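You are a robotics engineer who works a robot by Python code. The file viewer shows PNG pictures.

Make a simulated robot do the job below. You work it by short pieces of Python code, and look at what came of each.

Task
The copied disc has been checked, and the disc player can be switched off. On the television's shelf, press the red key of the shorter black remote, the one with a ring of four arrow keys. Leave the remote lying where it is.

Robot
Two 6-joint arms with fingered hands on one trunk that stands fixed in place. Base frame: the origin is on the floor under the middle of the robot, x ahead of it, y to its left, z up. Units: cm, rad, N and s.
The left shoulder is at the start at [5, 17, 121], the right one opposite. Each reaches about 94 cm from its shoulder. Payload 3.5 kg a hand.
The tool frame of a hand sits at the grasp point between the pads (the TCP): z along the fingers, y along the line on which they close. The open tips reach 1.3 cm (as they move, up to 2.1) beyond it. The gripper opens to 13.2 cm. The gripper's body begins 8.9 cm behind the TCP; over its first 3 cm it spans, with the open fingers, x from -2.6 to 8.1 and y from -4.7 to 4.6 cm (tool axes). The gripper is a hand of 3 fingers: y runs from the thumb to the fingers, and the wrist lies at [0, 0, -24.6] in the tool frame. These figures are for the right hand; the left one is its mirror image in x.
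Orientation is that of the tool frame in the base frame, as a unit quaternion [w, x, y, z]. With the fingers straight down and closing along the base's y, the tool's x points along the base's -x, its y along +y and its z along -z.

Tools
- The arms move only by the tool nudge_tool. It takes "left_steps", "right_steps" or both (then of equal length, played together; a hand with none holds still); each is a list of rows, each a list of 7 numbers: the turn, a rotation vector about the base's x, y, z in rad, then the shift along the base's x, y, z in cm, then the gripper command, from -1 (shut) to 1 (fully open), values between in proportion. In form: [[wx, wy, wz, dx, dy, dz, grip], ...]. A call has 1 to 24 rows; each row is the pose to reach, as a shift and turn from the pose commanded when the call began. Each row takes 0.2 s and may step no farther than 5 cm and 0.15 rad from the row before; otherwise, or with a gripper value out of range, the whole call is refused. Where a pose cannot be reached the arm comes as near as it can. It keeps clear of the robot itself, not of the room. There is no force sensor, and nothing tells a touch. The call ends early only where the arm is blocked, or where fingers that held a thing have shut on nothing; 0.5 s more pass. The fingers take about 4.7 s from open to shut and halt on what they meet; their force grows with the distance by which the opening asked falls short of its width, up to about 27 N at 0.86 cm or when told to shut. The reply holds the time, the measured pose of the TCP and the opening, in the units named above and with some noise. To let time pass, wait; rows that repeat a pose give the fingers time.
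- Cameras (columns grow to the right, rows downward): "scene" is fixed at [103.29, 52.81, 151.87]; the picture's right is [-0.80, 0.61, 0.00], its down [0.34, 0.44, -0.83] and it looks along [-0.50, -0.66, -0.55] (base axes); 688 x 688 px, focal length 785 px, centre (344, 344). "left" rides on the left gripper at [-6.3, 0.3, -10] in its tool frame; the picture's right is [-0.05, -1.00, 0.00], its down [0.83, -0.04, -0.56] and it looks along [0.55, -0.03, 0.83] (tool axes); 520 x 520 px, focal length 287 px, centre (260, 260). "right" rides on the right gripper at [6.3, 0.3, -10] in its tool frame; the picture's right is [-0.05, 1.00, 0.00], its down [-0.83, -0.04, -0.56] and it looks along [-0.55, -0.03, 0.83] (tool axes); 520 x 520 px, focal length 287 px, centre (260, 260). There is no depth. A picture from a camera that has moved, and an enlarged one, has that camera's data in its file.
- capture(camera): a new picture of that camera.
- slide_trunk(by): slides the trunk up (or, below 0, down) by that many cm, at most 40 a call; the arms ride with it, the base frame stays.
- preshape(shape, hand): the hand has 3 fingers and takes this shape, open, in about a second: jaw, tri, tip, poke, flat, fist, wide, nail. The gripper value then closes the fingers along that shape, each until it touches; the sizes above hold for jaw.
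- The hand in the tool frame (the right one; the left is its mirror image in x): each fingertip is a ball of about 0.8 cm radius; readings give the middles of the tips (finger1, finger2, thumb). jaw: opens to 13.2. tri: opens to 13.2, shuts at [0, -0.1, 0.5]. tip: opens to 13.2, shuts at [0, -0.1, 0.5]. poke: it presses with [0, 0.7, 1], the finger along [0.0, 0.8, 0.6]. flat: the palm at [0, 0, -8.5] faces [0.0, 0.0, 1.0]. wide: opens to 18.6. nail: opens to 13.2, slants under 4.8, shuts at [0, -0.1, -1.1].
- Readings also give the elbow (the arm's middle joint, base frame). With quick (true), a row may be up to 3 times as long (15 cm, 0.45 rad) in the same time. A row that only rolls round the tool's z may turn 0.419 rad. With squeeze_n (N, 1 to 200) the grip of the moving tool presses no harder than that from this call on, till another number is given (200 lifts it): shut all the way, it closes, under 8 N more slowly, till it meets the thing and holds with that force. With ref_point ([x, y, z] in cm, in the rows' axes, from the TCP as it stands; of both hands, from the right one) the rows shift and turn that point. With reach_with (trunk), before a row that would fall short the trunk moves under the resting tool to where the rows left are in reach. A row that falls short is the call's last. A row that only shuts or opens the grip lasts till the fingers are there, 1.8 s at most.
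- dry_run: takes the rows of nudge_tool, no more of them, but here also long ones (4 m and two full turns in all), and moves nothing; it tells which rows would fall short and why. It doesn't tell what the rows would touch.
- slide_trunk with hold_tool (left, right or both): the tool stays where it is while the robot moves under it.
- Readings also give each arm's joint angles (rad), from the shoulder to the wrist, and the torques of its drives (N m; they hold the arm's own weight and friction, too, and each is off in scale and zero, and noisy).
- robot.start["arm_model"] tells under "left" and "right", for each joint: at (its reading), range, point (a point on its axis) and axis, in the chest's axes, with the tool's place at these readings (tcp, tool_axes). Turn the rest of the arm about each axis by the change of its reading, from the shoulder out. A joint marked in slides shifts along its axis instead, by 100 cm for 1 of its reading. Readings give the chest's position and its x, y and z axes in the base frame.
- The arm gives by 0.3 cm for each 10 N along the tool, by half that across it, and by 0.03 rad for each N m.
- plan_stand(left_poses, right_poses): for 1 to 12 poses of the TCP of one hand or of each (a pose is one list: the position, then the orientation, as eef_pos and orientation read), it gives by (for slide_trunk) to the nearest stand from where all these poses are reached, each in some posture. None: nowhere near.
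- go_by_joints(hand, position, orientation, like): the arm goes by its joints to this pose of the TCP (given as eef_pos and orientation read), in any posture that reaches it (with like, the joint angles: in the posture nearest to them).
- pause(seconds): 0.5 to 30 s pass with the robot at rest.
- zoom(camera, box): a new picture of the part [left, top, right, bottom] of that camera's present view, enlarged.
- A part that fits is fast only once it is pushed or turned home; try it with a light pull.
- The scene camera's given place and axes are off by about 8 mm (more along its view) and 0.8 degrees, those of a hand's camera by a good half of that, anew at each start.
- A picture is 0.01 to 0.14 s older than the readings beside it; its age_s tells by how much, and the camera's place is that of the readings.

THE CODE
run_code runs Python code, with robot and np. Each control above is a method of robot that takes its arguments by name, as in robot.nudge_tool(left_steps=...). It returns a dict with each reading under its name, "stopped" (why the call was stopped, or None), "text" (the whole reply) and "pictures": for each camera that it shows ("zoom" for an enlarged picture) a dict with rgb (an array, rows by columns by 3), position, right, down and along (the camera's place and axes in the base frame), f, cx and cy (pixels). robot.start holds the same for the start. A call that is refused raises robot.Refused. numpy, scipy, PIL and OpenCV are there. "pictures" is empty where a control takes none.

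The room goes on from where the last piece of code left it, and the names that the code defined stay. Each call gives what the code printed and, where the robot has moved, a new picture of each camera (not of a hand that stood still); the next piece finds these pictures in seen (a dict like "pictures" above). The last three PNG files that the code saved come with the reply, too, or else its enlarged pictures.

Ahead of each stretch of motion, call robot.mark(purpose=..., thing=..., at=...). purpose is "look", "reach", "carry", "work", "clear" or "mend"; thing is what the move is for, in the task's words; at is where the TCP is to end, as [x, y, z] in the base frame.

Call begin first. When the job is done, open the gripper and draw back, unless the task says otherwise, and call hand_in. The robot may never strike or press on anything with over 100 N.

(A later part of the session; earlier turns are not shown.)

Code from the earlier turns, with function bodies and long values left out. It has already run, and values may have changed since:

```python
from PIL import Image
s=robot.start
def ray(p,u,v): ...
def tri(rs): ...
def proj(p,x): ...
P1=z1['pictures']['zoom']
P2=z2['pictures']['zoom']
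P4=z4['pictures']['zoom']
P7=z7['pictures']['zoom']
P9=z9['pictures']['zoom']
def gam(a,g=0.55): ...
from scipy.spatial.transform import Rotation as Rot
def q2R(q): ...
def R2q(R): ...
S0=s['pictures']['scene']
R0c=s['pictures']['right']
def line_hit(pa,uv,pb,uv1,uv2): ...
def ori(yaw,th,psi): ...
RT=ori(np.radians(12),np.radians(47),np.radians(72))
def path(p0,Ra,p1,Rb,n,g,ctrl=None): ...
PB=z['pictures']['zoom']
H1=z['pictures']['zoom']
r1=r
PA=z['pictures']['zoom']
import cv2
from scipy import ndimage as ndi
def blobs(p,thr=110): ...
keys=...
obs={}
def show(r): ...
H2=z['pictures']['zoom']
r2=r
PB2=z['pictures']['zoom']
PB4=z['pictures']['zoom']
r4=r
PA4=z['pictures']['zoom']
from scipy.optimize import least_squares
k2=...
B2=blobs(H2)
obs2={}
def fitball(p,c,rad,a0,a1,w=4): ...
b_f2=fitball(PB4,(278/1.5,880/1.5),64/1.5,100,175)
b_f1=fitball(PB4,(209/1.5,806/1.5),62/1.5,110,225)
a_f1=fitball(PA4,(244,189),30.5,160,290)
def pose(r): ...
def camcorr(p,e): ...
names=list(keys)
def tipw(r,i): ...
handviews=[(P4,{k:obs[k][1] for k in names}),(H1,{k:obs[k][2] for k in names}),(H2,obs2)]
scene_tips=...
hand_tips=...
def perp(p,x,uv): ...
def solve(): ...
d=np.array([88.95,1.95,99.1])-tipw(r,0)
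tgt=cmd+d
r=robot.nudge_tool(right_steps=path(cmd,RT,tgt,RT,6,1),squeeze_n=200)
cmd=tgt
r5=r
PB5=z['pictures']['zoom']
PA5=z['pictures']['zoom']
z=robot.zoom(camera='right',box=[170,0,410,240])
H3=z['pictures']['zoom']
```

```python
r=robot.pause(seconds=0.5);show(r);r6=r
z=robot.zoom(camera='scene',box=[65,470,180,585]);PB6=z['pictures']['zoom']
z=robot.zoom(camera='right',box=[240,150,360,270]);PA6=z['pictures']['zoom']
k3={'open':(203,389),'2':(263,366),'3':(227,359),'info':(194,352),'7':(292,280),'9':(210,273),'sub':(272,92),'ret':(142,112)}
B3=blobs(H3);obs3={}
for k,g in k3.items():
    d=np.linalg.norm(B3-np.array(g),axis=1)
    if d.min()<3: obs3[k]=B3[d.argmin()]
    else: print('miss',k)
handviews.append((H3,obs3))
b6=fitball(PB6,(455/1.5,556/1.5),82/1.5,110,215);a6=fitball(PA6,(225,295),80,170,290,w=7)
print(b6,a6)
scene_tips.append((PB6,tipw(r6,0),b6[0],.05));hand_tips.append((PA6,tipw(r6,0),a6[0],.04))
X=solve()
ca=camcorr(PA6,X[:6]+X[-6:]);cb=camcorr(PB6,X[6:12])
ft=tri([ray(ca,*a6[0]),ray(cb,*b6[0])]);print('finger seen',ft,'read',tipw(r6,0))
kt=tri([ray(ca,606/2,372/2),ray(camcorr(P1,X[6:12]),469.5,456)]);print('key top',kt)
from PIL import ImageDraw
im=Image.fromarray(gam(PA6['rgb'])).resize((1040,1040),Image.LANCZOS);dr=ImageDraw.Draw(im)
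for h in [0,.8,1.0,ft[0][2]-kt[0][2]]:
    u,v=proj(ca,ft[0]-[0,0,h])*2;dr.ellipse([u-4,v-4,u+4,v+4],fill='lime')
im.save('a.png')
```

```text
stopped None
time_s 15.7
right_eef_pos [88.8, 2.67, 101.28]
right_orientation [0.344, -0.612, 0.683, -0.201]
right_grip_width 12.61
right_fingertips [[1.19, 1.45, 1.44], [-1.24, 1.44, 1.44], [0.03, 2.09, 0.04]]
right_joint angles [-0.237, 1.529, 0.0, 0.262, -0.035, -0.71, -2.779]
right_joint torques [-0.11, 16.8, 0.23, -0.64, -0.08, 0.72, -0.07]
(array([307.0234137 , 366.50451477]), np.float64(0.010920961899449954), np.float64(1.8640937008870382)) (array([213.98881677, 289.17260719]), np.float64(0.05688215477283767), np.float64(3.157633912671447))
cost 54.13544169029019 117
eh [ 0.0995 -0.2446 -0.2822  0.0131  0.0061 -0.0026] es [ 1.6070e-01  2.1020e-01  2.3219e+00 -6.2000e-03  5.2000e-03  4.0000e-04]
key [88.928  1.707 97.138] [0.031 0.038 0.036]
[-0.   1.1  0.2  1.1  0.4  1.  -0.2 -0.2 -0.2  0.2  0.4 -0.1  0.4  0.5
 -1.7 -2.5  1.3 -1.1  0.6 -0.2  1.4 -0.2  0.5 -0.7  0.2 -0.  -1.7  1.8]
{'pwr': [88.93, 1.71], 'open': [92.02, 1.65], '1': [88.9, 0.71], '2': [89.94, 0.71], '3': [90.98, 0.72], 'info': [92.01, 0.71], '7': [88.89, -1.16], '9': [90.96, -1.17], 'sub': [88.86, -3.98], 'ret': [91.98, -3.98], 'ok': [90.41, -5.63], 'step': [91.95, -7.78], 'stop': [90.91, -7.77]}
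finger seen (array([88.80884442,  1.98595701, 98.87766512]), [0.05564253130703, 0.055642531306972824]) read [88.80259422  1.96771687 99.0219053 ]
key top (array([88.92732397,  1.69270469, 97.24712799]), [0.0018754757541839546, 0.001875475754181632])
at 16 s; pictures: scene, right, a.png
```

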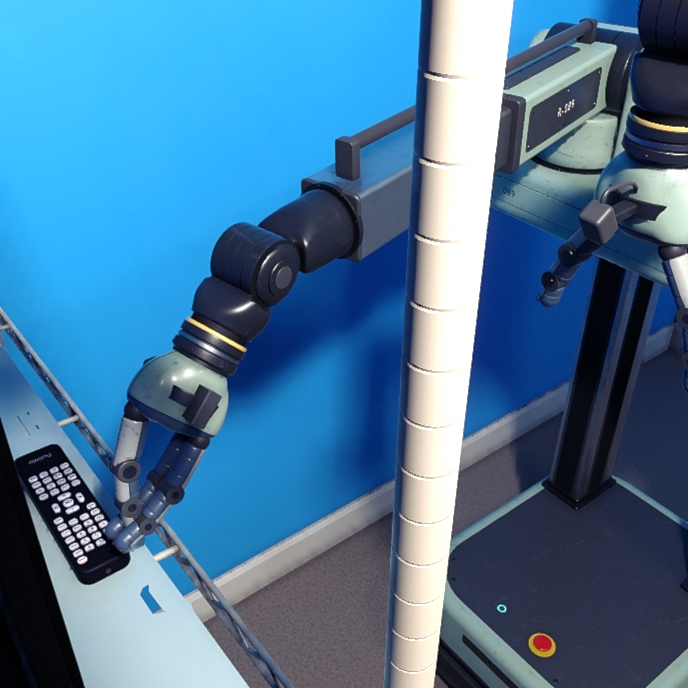

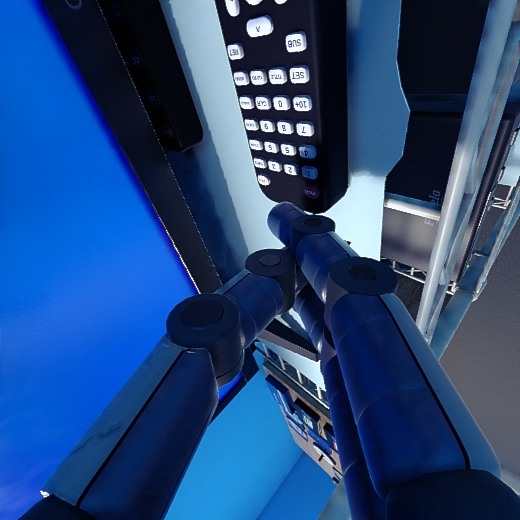

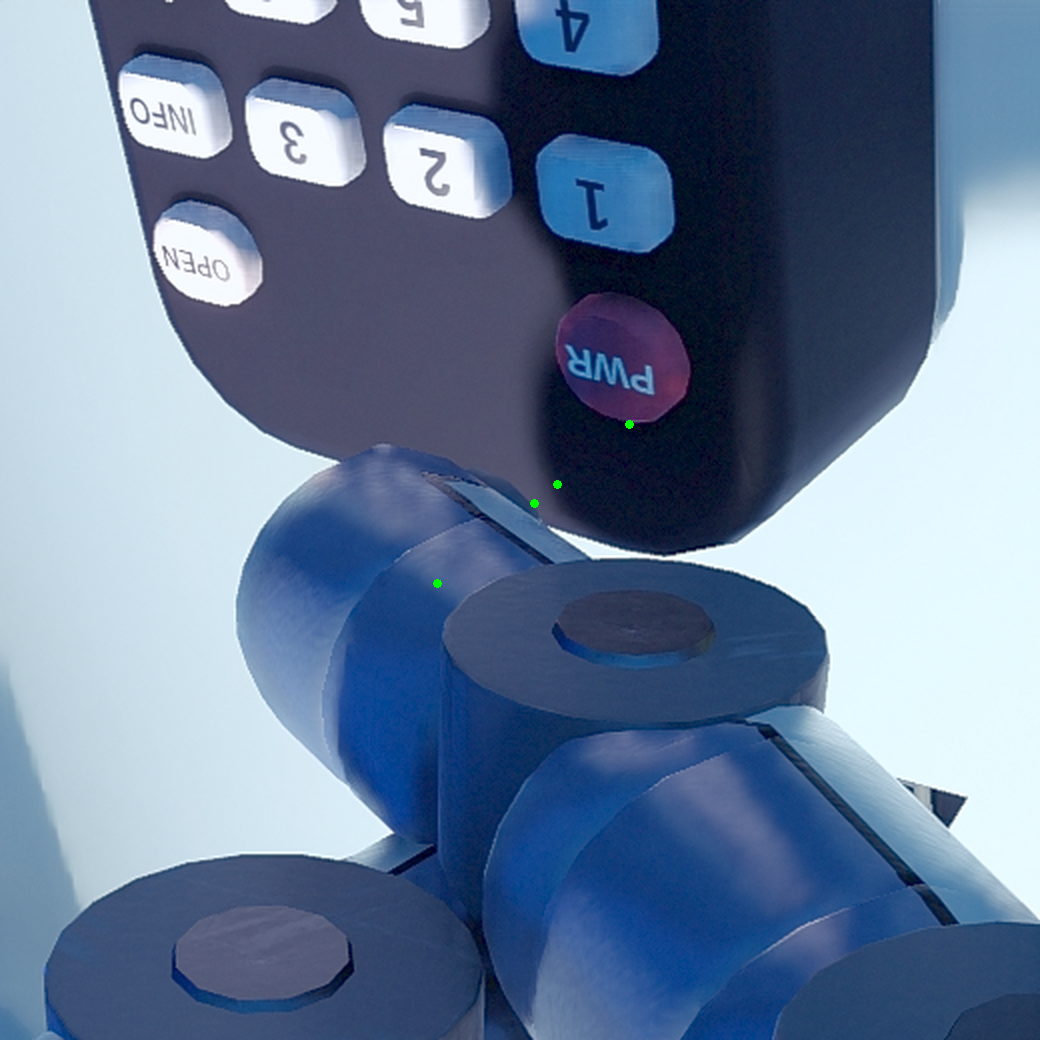

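```python
scene_tips.pop();hand_tips.pop()
ims=[];samples=[]
for i in range(4):
    r=robot.pause(seconds=0.5);print(r['time_s'],r['right_fingertips'],r['right_grip_width'],tipw(r,0).round(2))
    a=robot.zoom(camera='right',box=[240,150,360,270])['pictures']['zoom'];b=robot.zoom(camera='scene',box=[85,450,200,565])['pictures']['zoom']
    samples.append((r,a,b));ims.append(np.vstack([cv2.resize(gam(a['rgb']),(400,400)),cv2.resize(gam(b['rgb'],.7),(400,400),interpolation=cv2.INTER_AREA)]))
Image.fromarray(np.hstack(ims)).save('seq.png')
```

```text
16.2 [[1.15, 1.4, 1.52], [-1.23, 1.63, 1.59], [-0.03, 1.98, 0.0]] 0.01 [88.9   2.01 99.02]
16.7 [[1.15, 1.57, 1.58], [-1.23, 1.47, 1.5], [-0.03, 1.93, 0.11]] 0.01 [88.82  2.05 98.86]
17.2 [[1.21, 1.72, 1.55], [-1.29, 1.66, 1.65], [-0.02, 2.08, 0.07]] 0.01 [88.69  2.01 98.76]
17.7 [[1.18, 1.37, 1.33], [-1.25, 1.93, 1.63], [0.02, 2.18, 0.11]] 12.61 [88.78  1.95 99.16]
at 18 s; pictures: scene, seq.png
```

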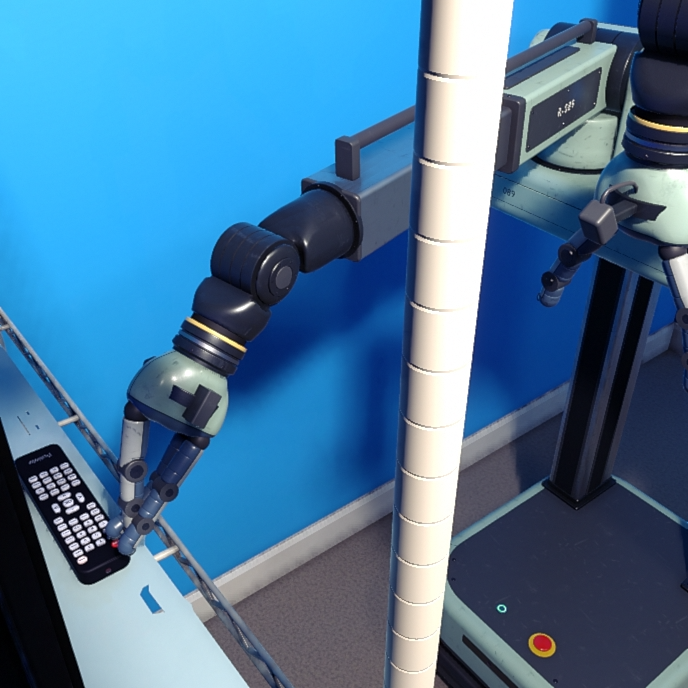

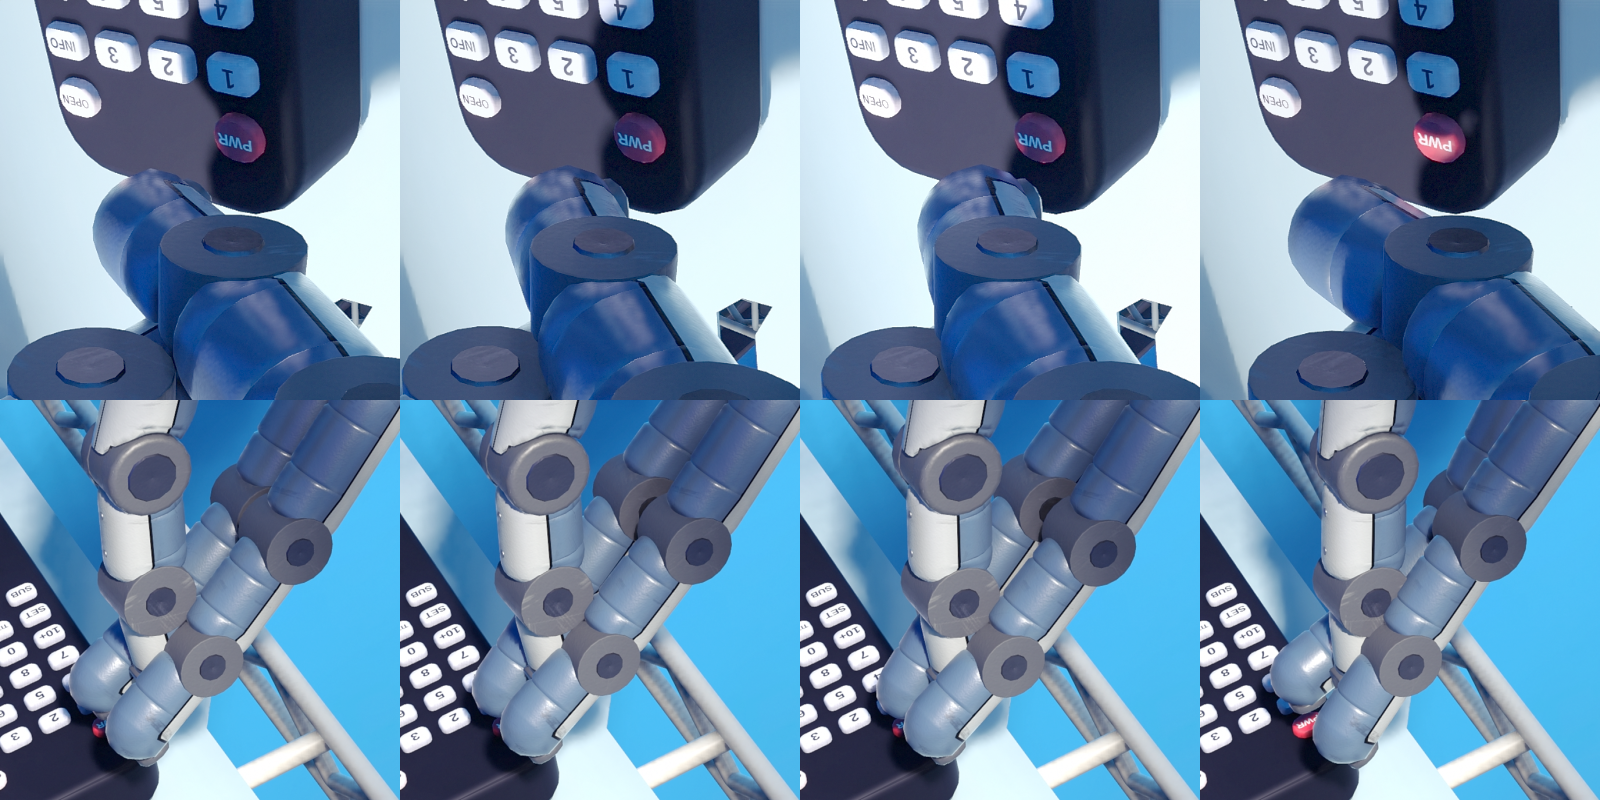

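```python
X=solve()
eh=X[:6];es=X[6:12]
c4=camcorr(P4,eh);c1=camcorr(H1,eh);c2=camcorr(H2,eh);c3=camcorr(H3,eh)
full=robot.capture(camera='right')['pictures']['right'];cf=camcorr(full,eh)
print('far remote pwr',tri([ray(c4,562/2,880/2),ray(c1,105/2,695/2),ray(c2,22,328),ray(cf,169,132)]))
print('tv bottom',line_hit(c4,(400,447),c1,(0,467/2),(195/2,520)),line_hit(c4,(400,447),c2,(0,300),(80,520)),line_hit(c1,(97/2,753/2),cf,(123,0),(223,283)),line_hit(c4,(400,447),cf,(123,0),(223,283)))
print('screen bottom',line_hit(camcorr(P2,eh),(400,339),cf,(91,0),(200,290)))
Image.fromarray(gam(full['rgb'],.45)).resize((1040,1040),Image.LANCZOS).save('a.png')
```

```text
cost 29.785951491575613 113
eh [ 0.1676 -0.2943 -0.2127  0.0126  0.0059 -0.0035] es [ 0.15    0.0307  2.0686 -0.0086  0.0063 -0.0021]
key [88.94   1.753 97.03 ] [0.04  0.047 0.043]
[-0.3 -0.2 -0.   0.2  0.1  0.4 -0.5 -0.6 -0.3  0.3  0.3  0.   0.4  0.4
 -0.1 -0.2 -0.1  0.4  0.6  0.   0.4 -0.4  0.   0.3]
{'pwr': [88.94, 1.75], 'open': [92.04, 1.7], '1': [88.91, 0.76], '2': [89.96, 0.76], '3': [91.0, 0.76], 'info': [92.03, 0.76], '7': [88.9, -1.12], '9': [90.98, -1.12], 'sub': [88.88, -3.93], 'ret': [92.0, -3.94], 'ok': [90.43, -5.58], 'step': [91.98, -7.74], 'stop': [90.94, -7.73]}
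far remote pwr (array([ 1.00950141e+02, -9.08910167e-02,  9.67992140e+01]), [0.020904091038363767, 0.036509771851382176, 0.05645718943466936, 0.045817554474615274])
tv bottom [98.0115113   2.41070412 99.09392823] [99.59847832  3.11572023 98.0512395 ] [105.50602601   2.31826522  94.61854273] [101.91992209   4.14703043  96.52597575]
screen bottom [103.58463277   1.4653192   97.806356  ]
at 18 s; pictures: a.png
```

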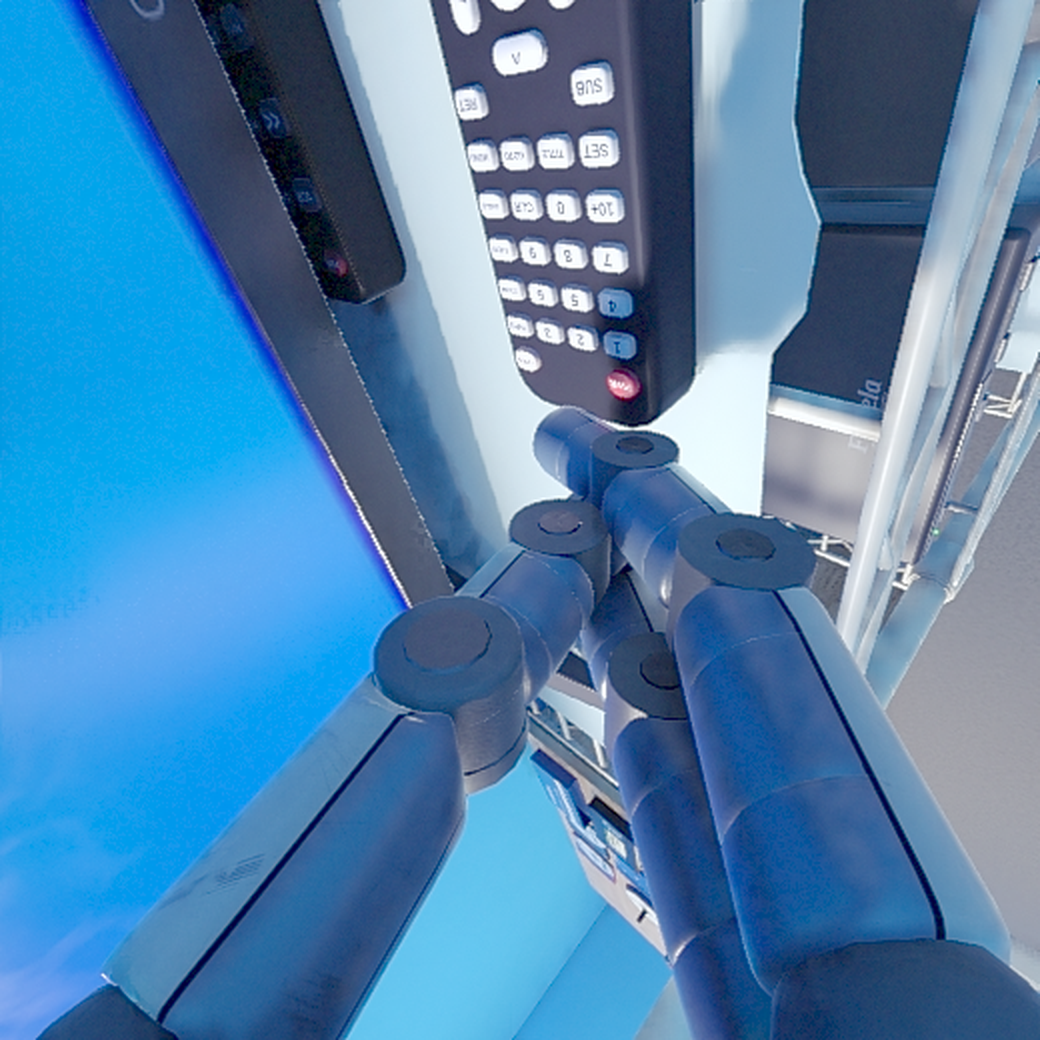

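```python
tgt=cmd+np.array([-0.5,-0.1,2.5])
robot.mark(purpose='mend',thing='pressing finger of the right hand',at=tgt.round(2).tolist())
r=robot.nudge_tool(right_steps=path(cmd,RT,tgt,RT,3,1));cmd=tgt
r=robot.preshape(shape='jaw',hand='right');show(r)
```

```text
stopped None
time_s 19.9
right_eef_pos [88.2, 2.58, 103.45]
right_orientation [0.344, -0.612, 0.683, -0.201]
right_grip_width 13.19
right_fingertips [[1.18, 7.19, 0.83], [-1.2, 7.31, 0.67], [0.07, -7.28, 0.72]]
right_joint angles [-0.237, 1.562, 0.0, 0.255, -0.035, -0.744, -2.78]
right_joint torques [-0.13, 16.51, 0.26, 0.07, -0.17, 0.84, -0.16]
at 20 s; pictures: scene, right
```

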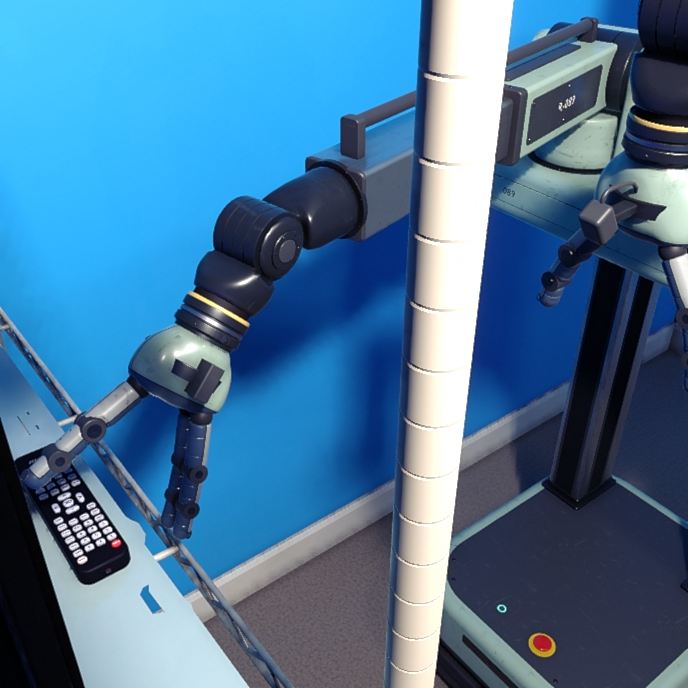

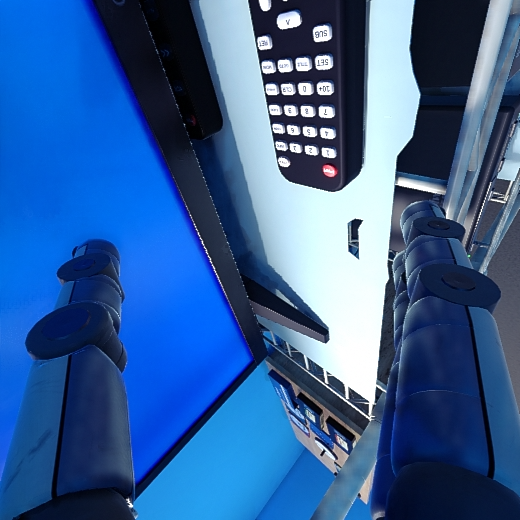

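```python
G=-0.32
tgt=np.array([90.15,2.4,102.45]);d=tgt-cmd
e=lambda t:0.5-0.5*np.cos(np.pi*np.clip(t,0,1))
rows=[[0,0,0,d[0]*e(i/20),d[1]*e(i/20),d[2]*e((i-12)/8),G] for i in range(1,21)]
rows=np.array(rows).tolist()
t=robot.dry_run(right_steps=rows+[[0,0,0,d[0]+.2,d[1],d[2]-1.9,G]])['text'];print(t)
if 'every row is in reach' in t:
    robot.mark(purpose='reach',thing='red key of the shorter black remote',at=tgt.round(2).tolist())
    r=robot.nudge_tool(right_steps=rows);cmd=tgt;show(r);r7=r
    print(tipw(r,0),tipw(r,1),tipw(r,2))
    PB7=robot.zoom(camera='scene',box=[65,470,180,585])['pictures']['zoom']
    Image.fromarray(gam(PB7['rgb'],.7)).resize((1032,1032),Image.LANCZOS).save('b.png')
    PA7=robot.zoom(camera='right',box=[270,145,390,265])['pictures']['zoom']
    Image.fromarray(gam(PA7['rgb'])).resize((1040,1040),Image.LANCZOS).save('a.png')
    L0=robot.zoom(camera='right',box=[380,150,520,290])['pictures']['zoom']
    Image.fromarray(gam(L0['rgb'],.8)).resize((1040,1040),Image.LANCZOS).save('l.png')
```

```text
every row is in reach
right fingertips at the last pose, as now bent (base frame): [[85.8, 2.5, 94.9], [85.7, 4.9, 95.4], [95.8, 1.3, 105.2]]
stopped None
time_s 25.7
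right_eef_pos [90.12, 2.3, 102.59]
right_orientation [0.344, -0.612, 0.683, -0.201]
right_grip_width 4.38
right_fingertips [[1.21, 3.03, 0.68], [-1.28, 2.99, 0.48], [-0.01, -3.2, 0.33]]
right_joint angles [-0.227, 1.55, 0.0, 0.272, -0.024, -0.73, -2.794]
right_joint torques [-0.08, 16.28, 0.16, -0.19, -0.19, 0.8, -0.17]
[88.47545758  1.73534093 99.74675531] [ 88.39504654   4.12575472 100.46866663] [ 92.58961715   1.8143568  104.59353233]
at 26 s; pictures: scene, right, b.png, a.png, l.png
```

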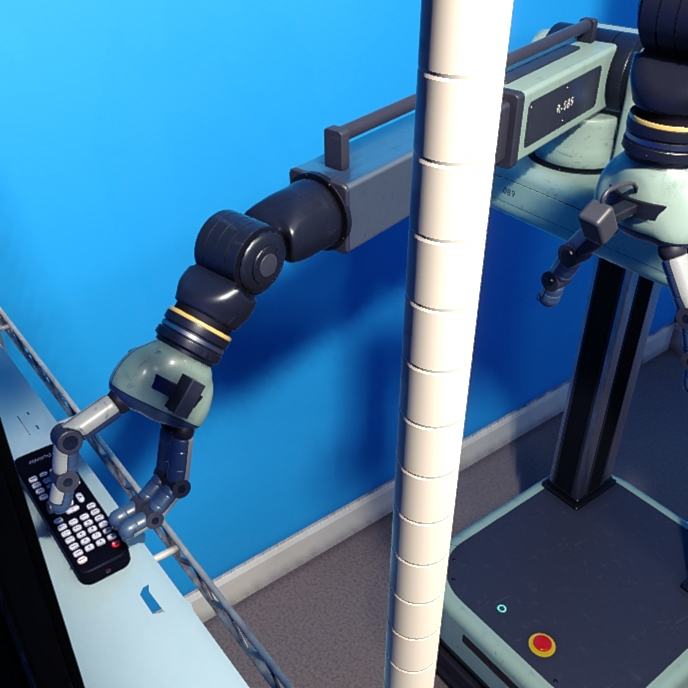

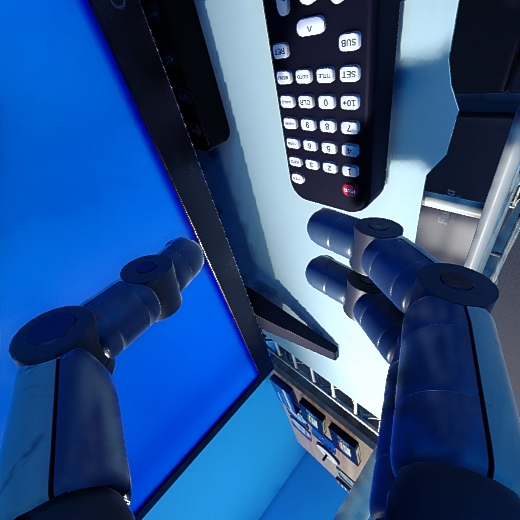

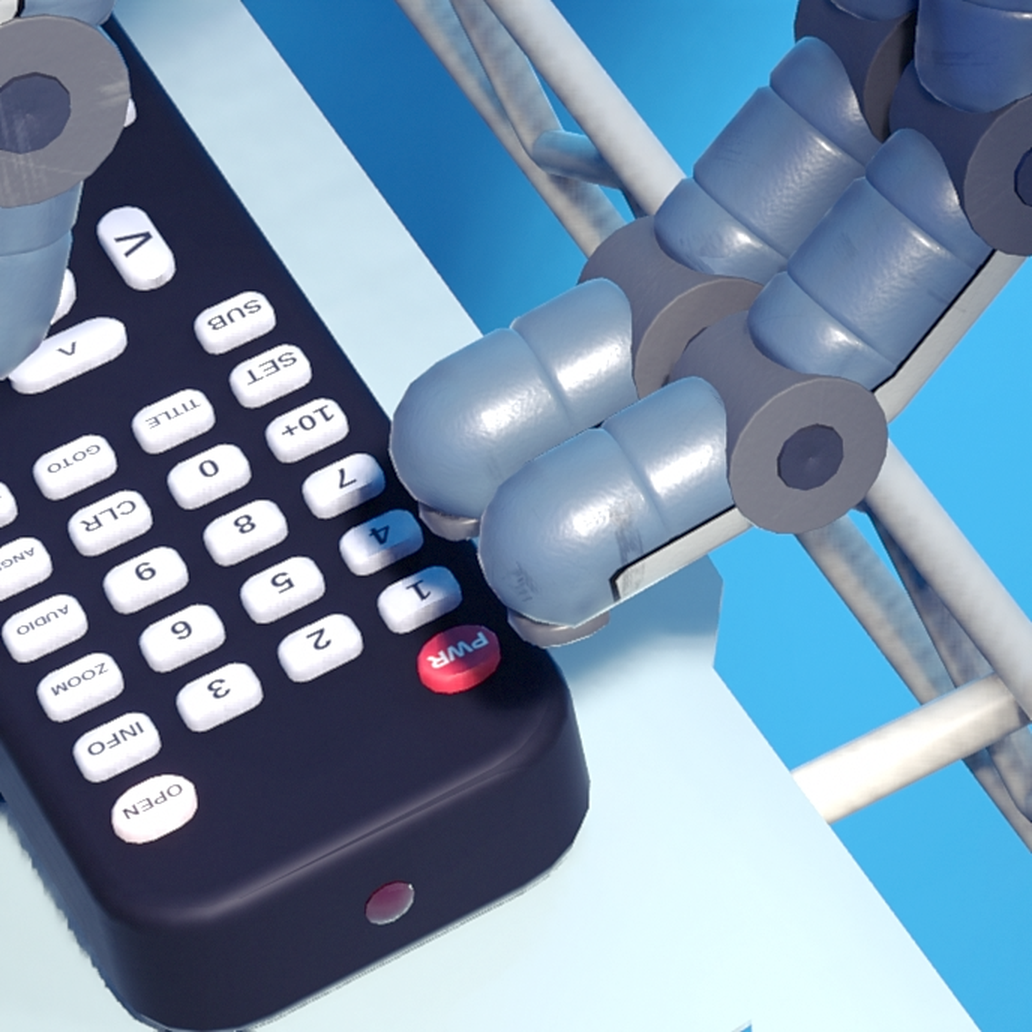

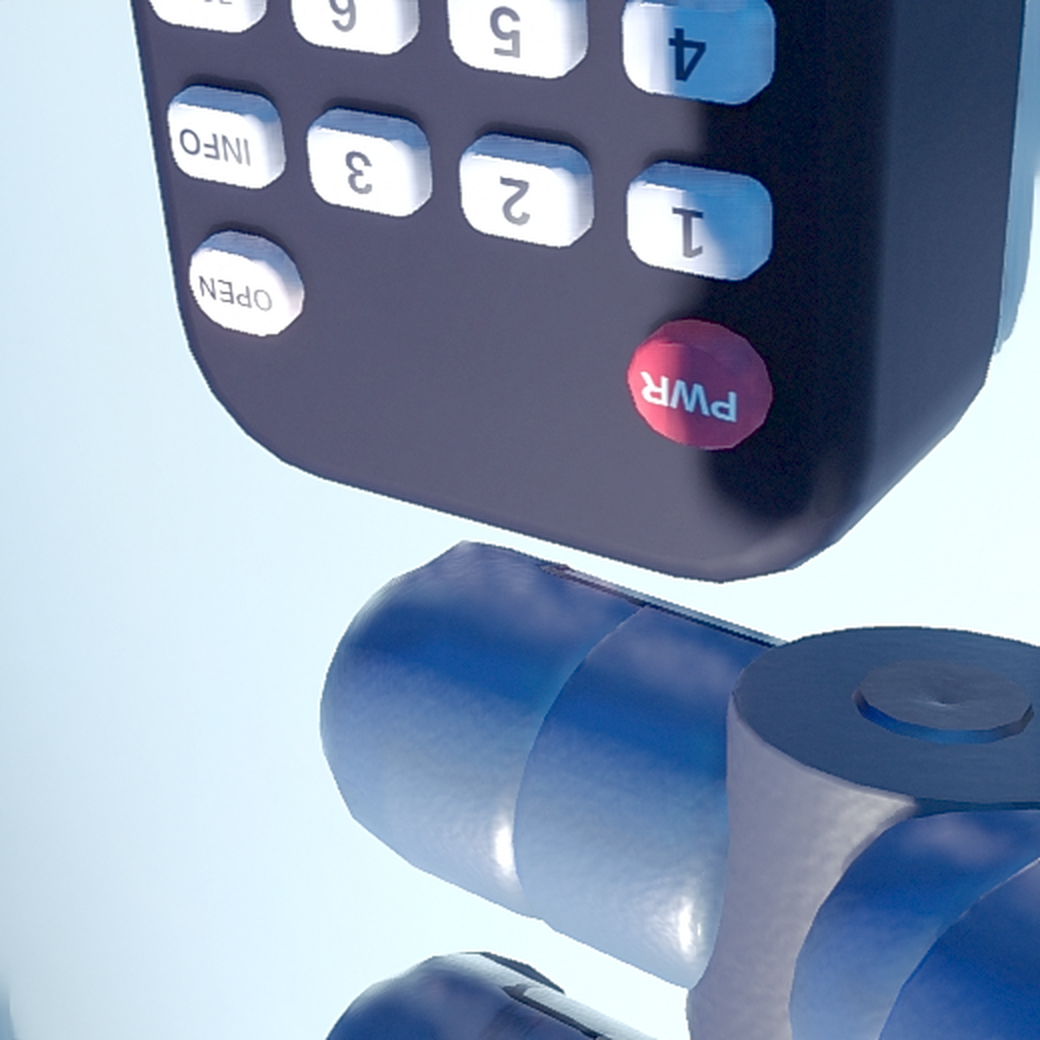

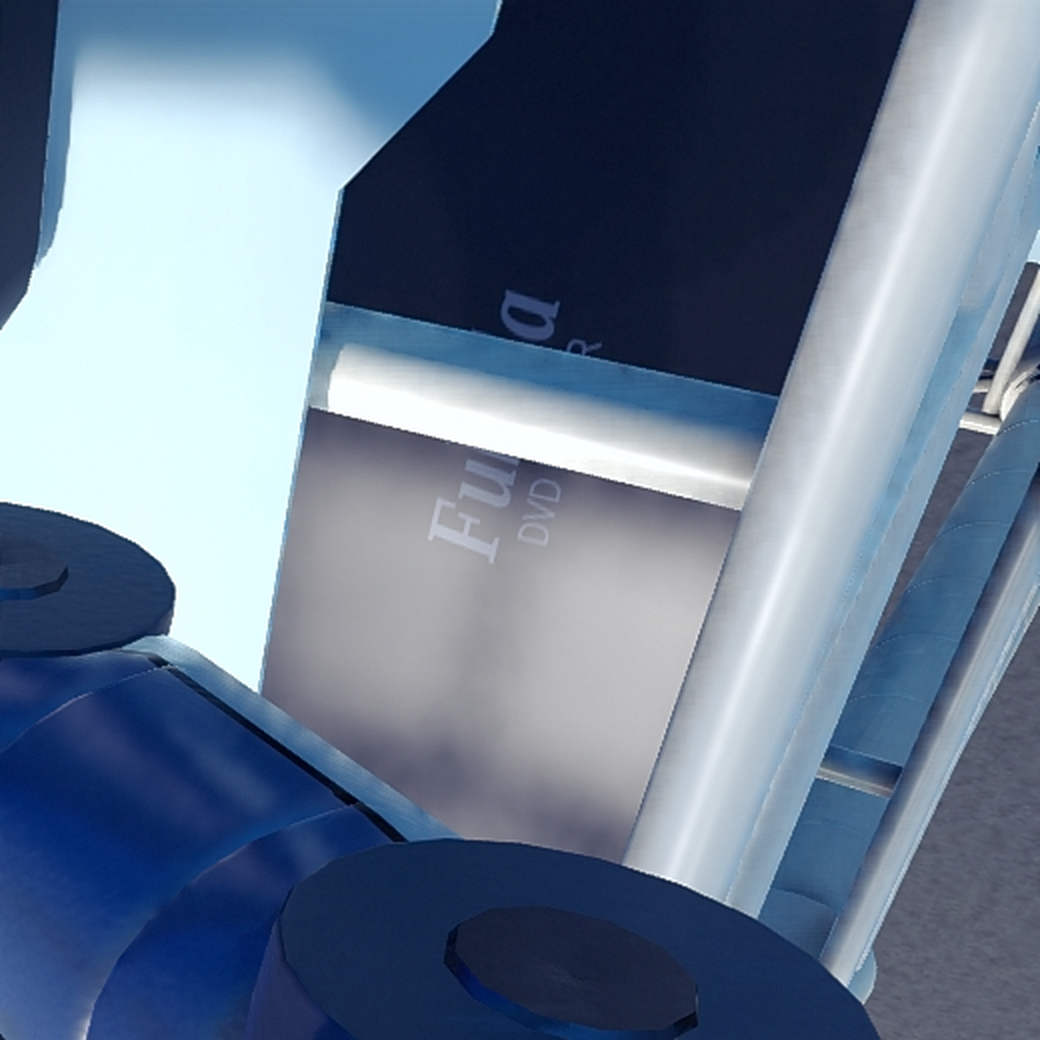

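```python
def toolhit(cam,uv,r,xp):
    p,R=pose(r);o,d=ray(cam,*uv);o=R.T@(o-p);d=R.T@d
    return o+d*(xp-o[0])/d[0]
ca=camcorr(PA7,eh);cb=camcorr(PB7,es)
dip1=toolhit(ca,(940/2,697/2),r7,2.15);dip2=toolhit(cb,(812/1.5,459/1.5),r7,-2.15);print(dip1,dip2)
print('key in hand cam',proj(ca,[88.94,1.753,97.03])*2,'seen 700,385')
print('key top',tri([ray(ca,689/2,397/2),ray(cb,457/1.5,652/1.5)]))
b7=fitball(PB7,(470/1.5,437/1.5),80/1.5,140,235,w=5);a7=fitball(PA7,(490/2,712/2),84,130,280,w=8);print(b7,a7)
print('finger seen',tri([ray(ca,*a7[0]),ray(cb,*b7[0])]),tipw(r7,0))
def nailpts(r,i,dip,a0=0.0,a1=0.8,dd=0.75,w=0.55):
    p,R=pose(r);t=np.array(r['right_fingertips'][i]);ax=t-dip;ax[0]=0;ax/=np.linalg.norm(ax);do=np.array([0,ax[2],-ax[1]]);ex=np.array([1.,0,0])
    return [p+R@(t+ax*a+do*dd+ex*x) for a,x in [(a0,-w),(a1,-w),(a1,w),(a0,w),(a0,-w)]],R@ax
def draw(P,cam,r,i,dip,name):
    im=Image.fromarray(gam(P['rgb'],.7));k=2;im=im.resize((im.width*k,im.height*k),Image.LANCZOS);dr=ImageDraw.Draw(im)
    pts,ax=nailpts(r,i,dip);dr.line([tuple(proj(cam,q)*k) for q in pts],fill='lime',width=1)
    u,v=proj(cam,tipw(r,i))*k;dr.ellipse([u-3,v-3,u+3,v+3],fill='red')
    h=1.8*k*cam['f']/((tipw(r,i)-cam['position'])@cam['along'])
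    print(name,ax.round(2));return np.array(im.crop((int(u-h),int(v-h),int(u+h),int(v+h))).resize((500,500),Image.LANCZOS))
o=[draw(PB7,cb,r7,1,dip2,'b7')]
c=camcorr(PB4,es);o.append(draw(PB4,c,r4,1,toolhit(c,(439/1.5,777/1.5),r4,-2.15),'b4'))
c=camcorr(PB2,es);o.append(draw(PB2,c,r2,1,toolhit(c,(403,572),r2,-2.15),'b2'))
c=camcorr(PA5,eh);o.append(draw(PA5,c,r5,0,toolhit(c,(578/2,622/2),r5,2.15),'a5'))
c=camcorr(PA,eh);o.append(draw(PA,c,r1,0,toolhit(c,(808/2,240/2),r1,2.15),'a1'))
o.append(draw(PA7,ca,r7,0,dip1,'a7'))
Image.fromarray(np.vstack([np.hstack(o[:3]),np.hstack(o[3:])])).save('n.png')
print(np.array(nailpts(r7,0,dip1)[0])-tipw(r7,0))
```

```text
[ 2.15        4.40600742 -1.48910785] [-2.15        4.42335286 -1.21547   ]
key in hand cam [680.03768441 396.21689854] seen 700,385
key top (array([88.89412814,  1.70192957, 97.07692885]), [0.03653840137389107, 0.036538401373927255])
(array([315.08184148, 290.46706805]), np.float64(0.01063377562088606), np.float64(0.2572415478058084)) (array([246.85336655, 357.39380084]), np.float64(0.06615749177884667), np.float64(0.9738422904155402))
finger seen (array([88.29429272,  1.77981848, 99.79014457]), [0.05299840320290695, 0.05299840320291784]) [88.47545758  1.73534093 99.74675531]
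b7 [ 1.    0.   -0.07]
b4 [ 0.89  0.09 -0.44]
b2 [ 0.77 -0.15  0.62]
a5 [ 0.79  0.13 -0.6 ]
a1 [ 0.76 -0.16  0.63]
a7 [ 0.98  0.03 -0.2 ]
[[-0.1465691   0.7024569  -0.59166866]
 [ 0.63624241  0.72862251 -0.75452292]
 [ 0.62082786 -0.34333204 -1.00084758]
 [-0.16198364 -0.36949765 -0.83799331]
 [-0.1465691   0.7024569  -0.59166866]]
at 26 s; pictures: n.png
```

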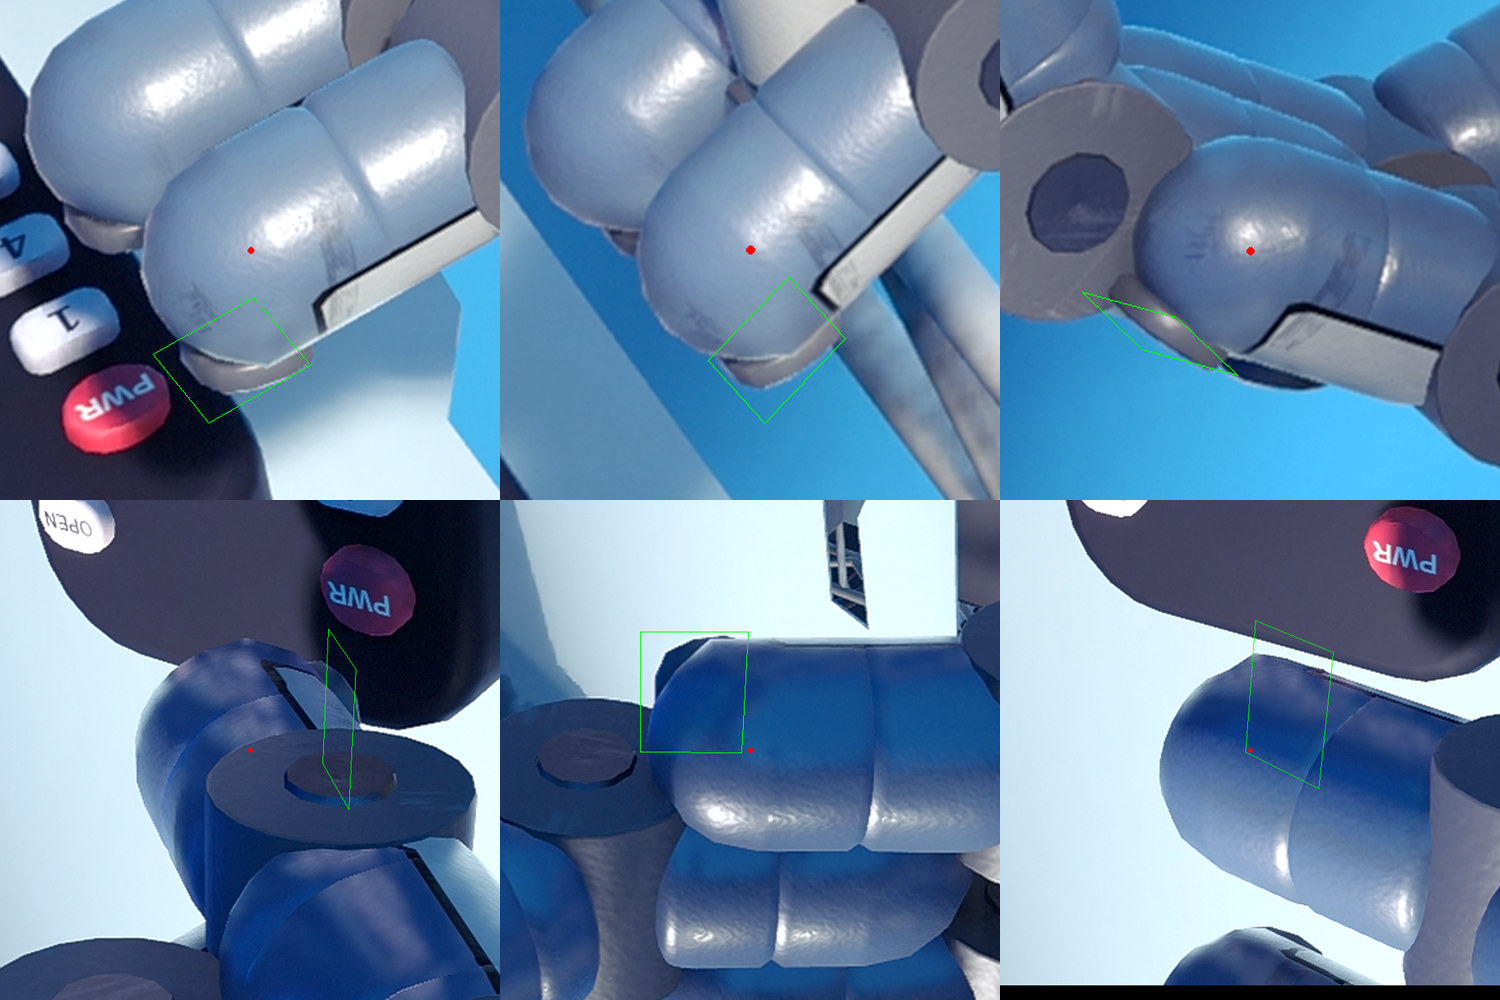

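```python
tip_off=RT@np.array(r7['right_fingertips'][0])
RT2=ori(np.radians(12),np.radians(47.7),np.radians(72))
w=Rot.from_matrix(RT2@RT.T).as_rotvec()
lat=np.array([0.55,0.08,0]);zs=[-0.1,-0.35,-0.7,-1.1,-1.45,-1.72,-1.95,-2.15,-2.27];al=[.2,.55,.85,1,1,1,1,1,1]
rows=[[*(w*a),*(lat*a+[0,0,z]+tip_off-Rot.from_rotvec(w*a).apply(tip_off)),G] for a,z in zip(al,zs)]
rows=np.array(rows).tolist()
t=robot.dry_run(right_steps=rows)['text'];print(t)
if 'every row is in reach' in t:
    tgt=cmd+np.array(rows[-1][3:6])
    robot.mark(purpose='work',thing='red key of the shorter black remote',at=tgt.round(2).tolist())
    r=robot.nudge_tool(right_steps=rows);cmd=tgt;show(r);r8=r
    print(tipw(r,0),tipw(r,1),tipw(r,2))
    PB8=robot.zoom(camera='scene',box=[65,470,180,585])['pictures']['zoom']
    Image.fromarray(gam(PB8['rgb'],.7)).resize((1032,1032),Image.LANCZOS).save('b.png')
    PA8=robot.zoom(camera='right',box=[270,145,390,265])['pictures']['zoom']
    Image.fromarray(gam(PA8['rgb'])).resize((1040,1040),Image.LANCZOS).save('a.png')
```

```text
every row is in reach
right fingertips at the last pose, as now bent (base frame): [[89.0, 1.9, 97.5], [88.9, 4.2, 98.2], [93.1, 1.9, 102.3]]
stopped None
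time_s 28.2
right_eef_pos [90.52, 2.45, 100.44]
right_orientation [0.349, -0.611, 0.681, -0.203]
right_grip_width 4.4
right_fingertips [[1.23, 2.81, 0.37], [-1.28, 2.99, 0.48], [-0.01, -3.2, 0.33]]
right_joint angles [-0.227, 1.515, 0.0, 0.276, -0.026, -0.682, -2.793]
right_joint torques [0.59, 14.76, 0.1, -0.72, -0.2, 0.29, -0.17]
[88.83543014  1.78829036 97.93595033] [88.81543706  4.27977478 98.3056876 ] [ 92.96815817   1.96197862 102.46912708]
at 28 s; pictures: scene, right, b.png, a.png
```

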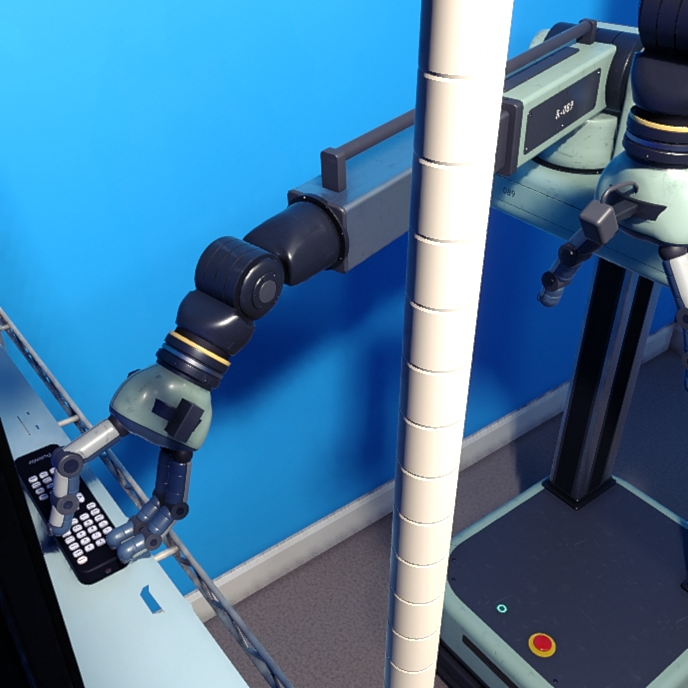

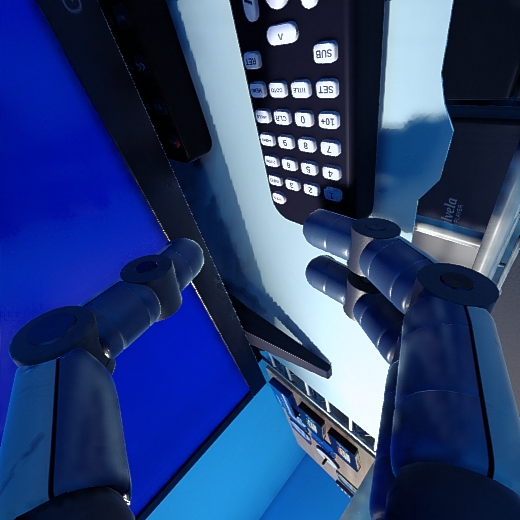

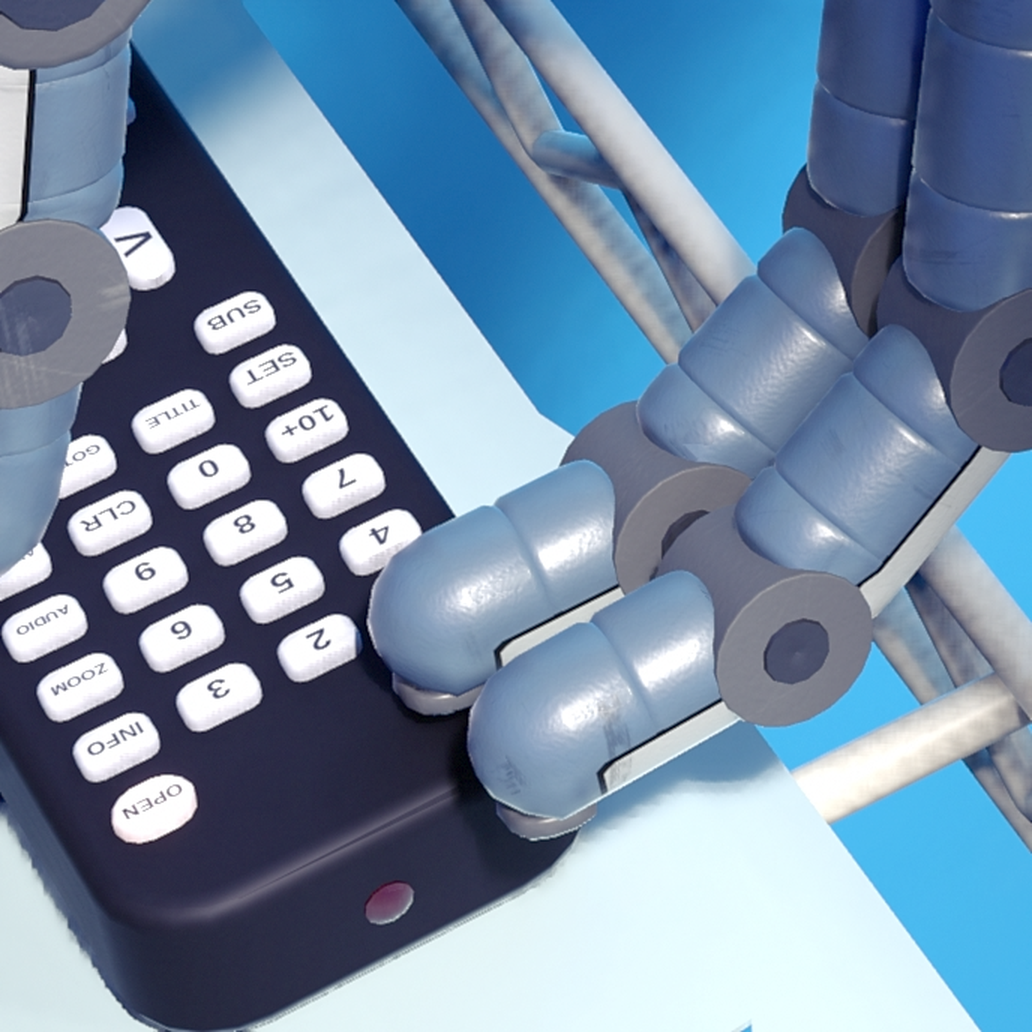

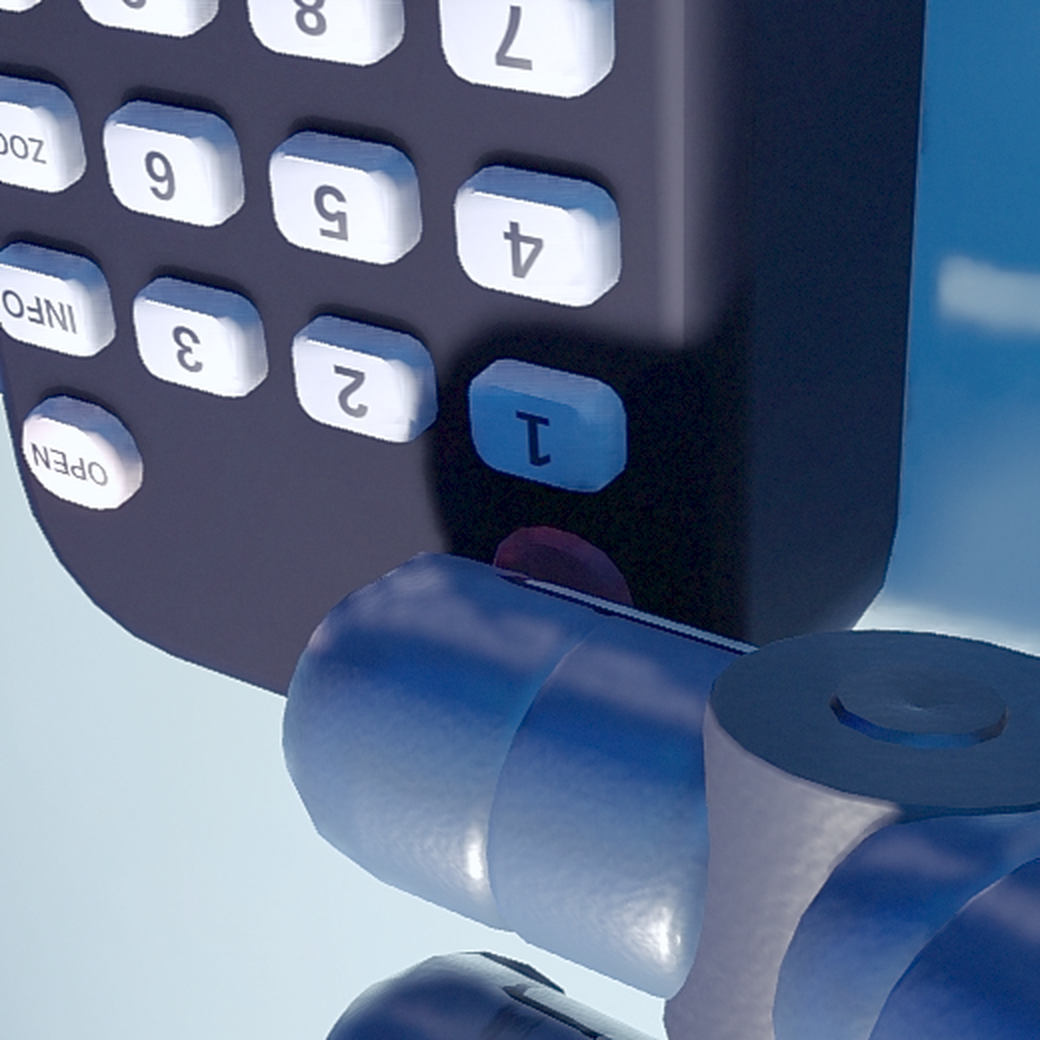

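```python
lamp=tri([ray(camcorr(P9,eh),429.5,248.5),ray(cf,468,266)]);print(lamp)
o,d=ray(camcorr(P7,eh),(1040-670)/2,(1040-520)/2);disp=o+d*(lamp[0][0]-o[0])/d[0];print(disp)
p8,R8=pose(r8);cam8=camcorr(robot.capture(camera='right')['pictures']['right'],eh)
def cam_at(p,R):
    M=R@R8.T;q=dict(cam8);q['position']=np.array(p)+M@(cam8['position']-p8)
    for k in ['right','down','along']:q[k]=M@cam8[k]
    return q
for p in [(76,-1,110),(70,-2,111),(68,-3,110)]:
    for th,ps in [(47.7,72),(35,72),(35,55)]:
        c=cam_at(p,ori(np.radians(12),np.radians(th),np.radians(ps)))
        print(p,th,ps,proj(c,lamp[0]).round(),proj(c,disp).round(),proj(c,[88.9,1.7,97]).round())
```

```text
(array([85.42688016, 27.65908699, 69.74633285]), [0.004505795413813081, 0.004505795413827806])
[85.42688016 10.81788923 71.29273159]
(76, -1, 110) 47.7 72 [406. 227.] [414. 141.] [265. 153.]
(76, -1, 110) 35 72 [353. 234.] [352. 155.] [226. 169.]
(76, -1, 110) 35 55 [386. 203.] [361. 124.] [231. 178.]
(70, -2, 111) 47.7 72 [378. 220.] [378. 141.] [235. 151.]
(70, -2, 111) 35 72 [327. 230.] [320. 157.] [193. 171.]
(70, -2, 111) 35 55 [358. 207.] [330. 136.] [204. 188.]
(68, -3, 110) 47.7 72 [366. 224.] [364. 148.] [221. 161.]
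(68, -3, 110) 35 72 [317. 235.] [308. 164.] [178. 181.]
(68, -3, 110) 35 55 [349. 214.] [319. 147.] [193. 202.]
at 28 s; pictures: none, as the robot has not moved
```

```python
tgt=np.array([70,-2,111.]);c1_=cmd+[0,0,8];c2_=np.array([86,1.5,110.5]);rows=[]
for i in range(1,21):
    a=e(i/20);p=(1-a)**3*cmd+3*a*(1-a)**2*c1_+3*a*a*(1-a)*c2_+a**3*tgt
    rows.append([0,0,0,*(p-cmd),G if p[2]-cmd[2]<2.5 else 1])
rows=np.array(rows).tolist()
robot.mark(purpose='clear',thing='shorter black remote',at=tgt.tolist())
r=robot.nudge_tool(right_steps=rows);cmd=tgt;show(r)
Z=robot.zoom(camera='right',box=[310,110,440,240])['pictures']['zoom']
Image.fromarray(gam(Z['rgb'],.8)).resize((1040,1040),Image.LANCZOS).rotate(-90).save('l.png')
Zs=robot.zoom(camera='scene',box=[0,430,170,600])['pictures']['zoom']
Image.fromarray(Zs['rgb']).save('b.png')
Bn=blobs(Zs)
for k in ['pwr','open','ok','step']:
    print(k,np.linalg.norm(Bn-obs[k][0],axis=1).min())
```

```text
stopped None
time_s 32.6
right_eef_pos [69.97, -2.05, 111.09]
right_orientation [0.35, -0.611, 0.681, -0.203]
right_grip_width 13.09
right_fingertips [[1.19, 7.42, 0.52], [-1.24, 7.39, 0.44], [0.03, -7.45, 0.39]]
right_joint angles [-0.234, 1.709, 0.0, 0.07, -0.028, -0.876, -2.791]
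right_joint torques [-0.04, 12.29, 0.12, 3.67, -0.14, 0.65, -0.14]
pwr 4.765447107234096
open 5.111670623219603
ok 2.1987265458406307
step 1.5641026462102727
at 33 s; pictures: scene, right, l.png, b.png
```

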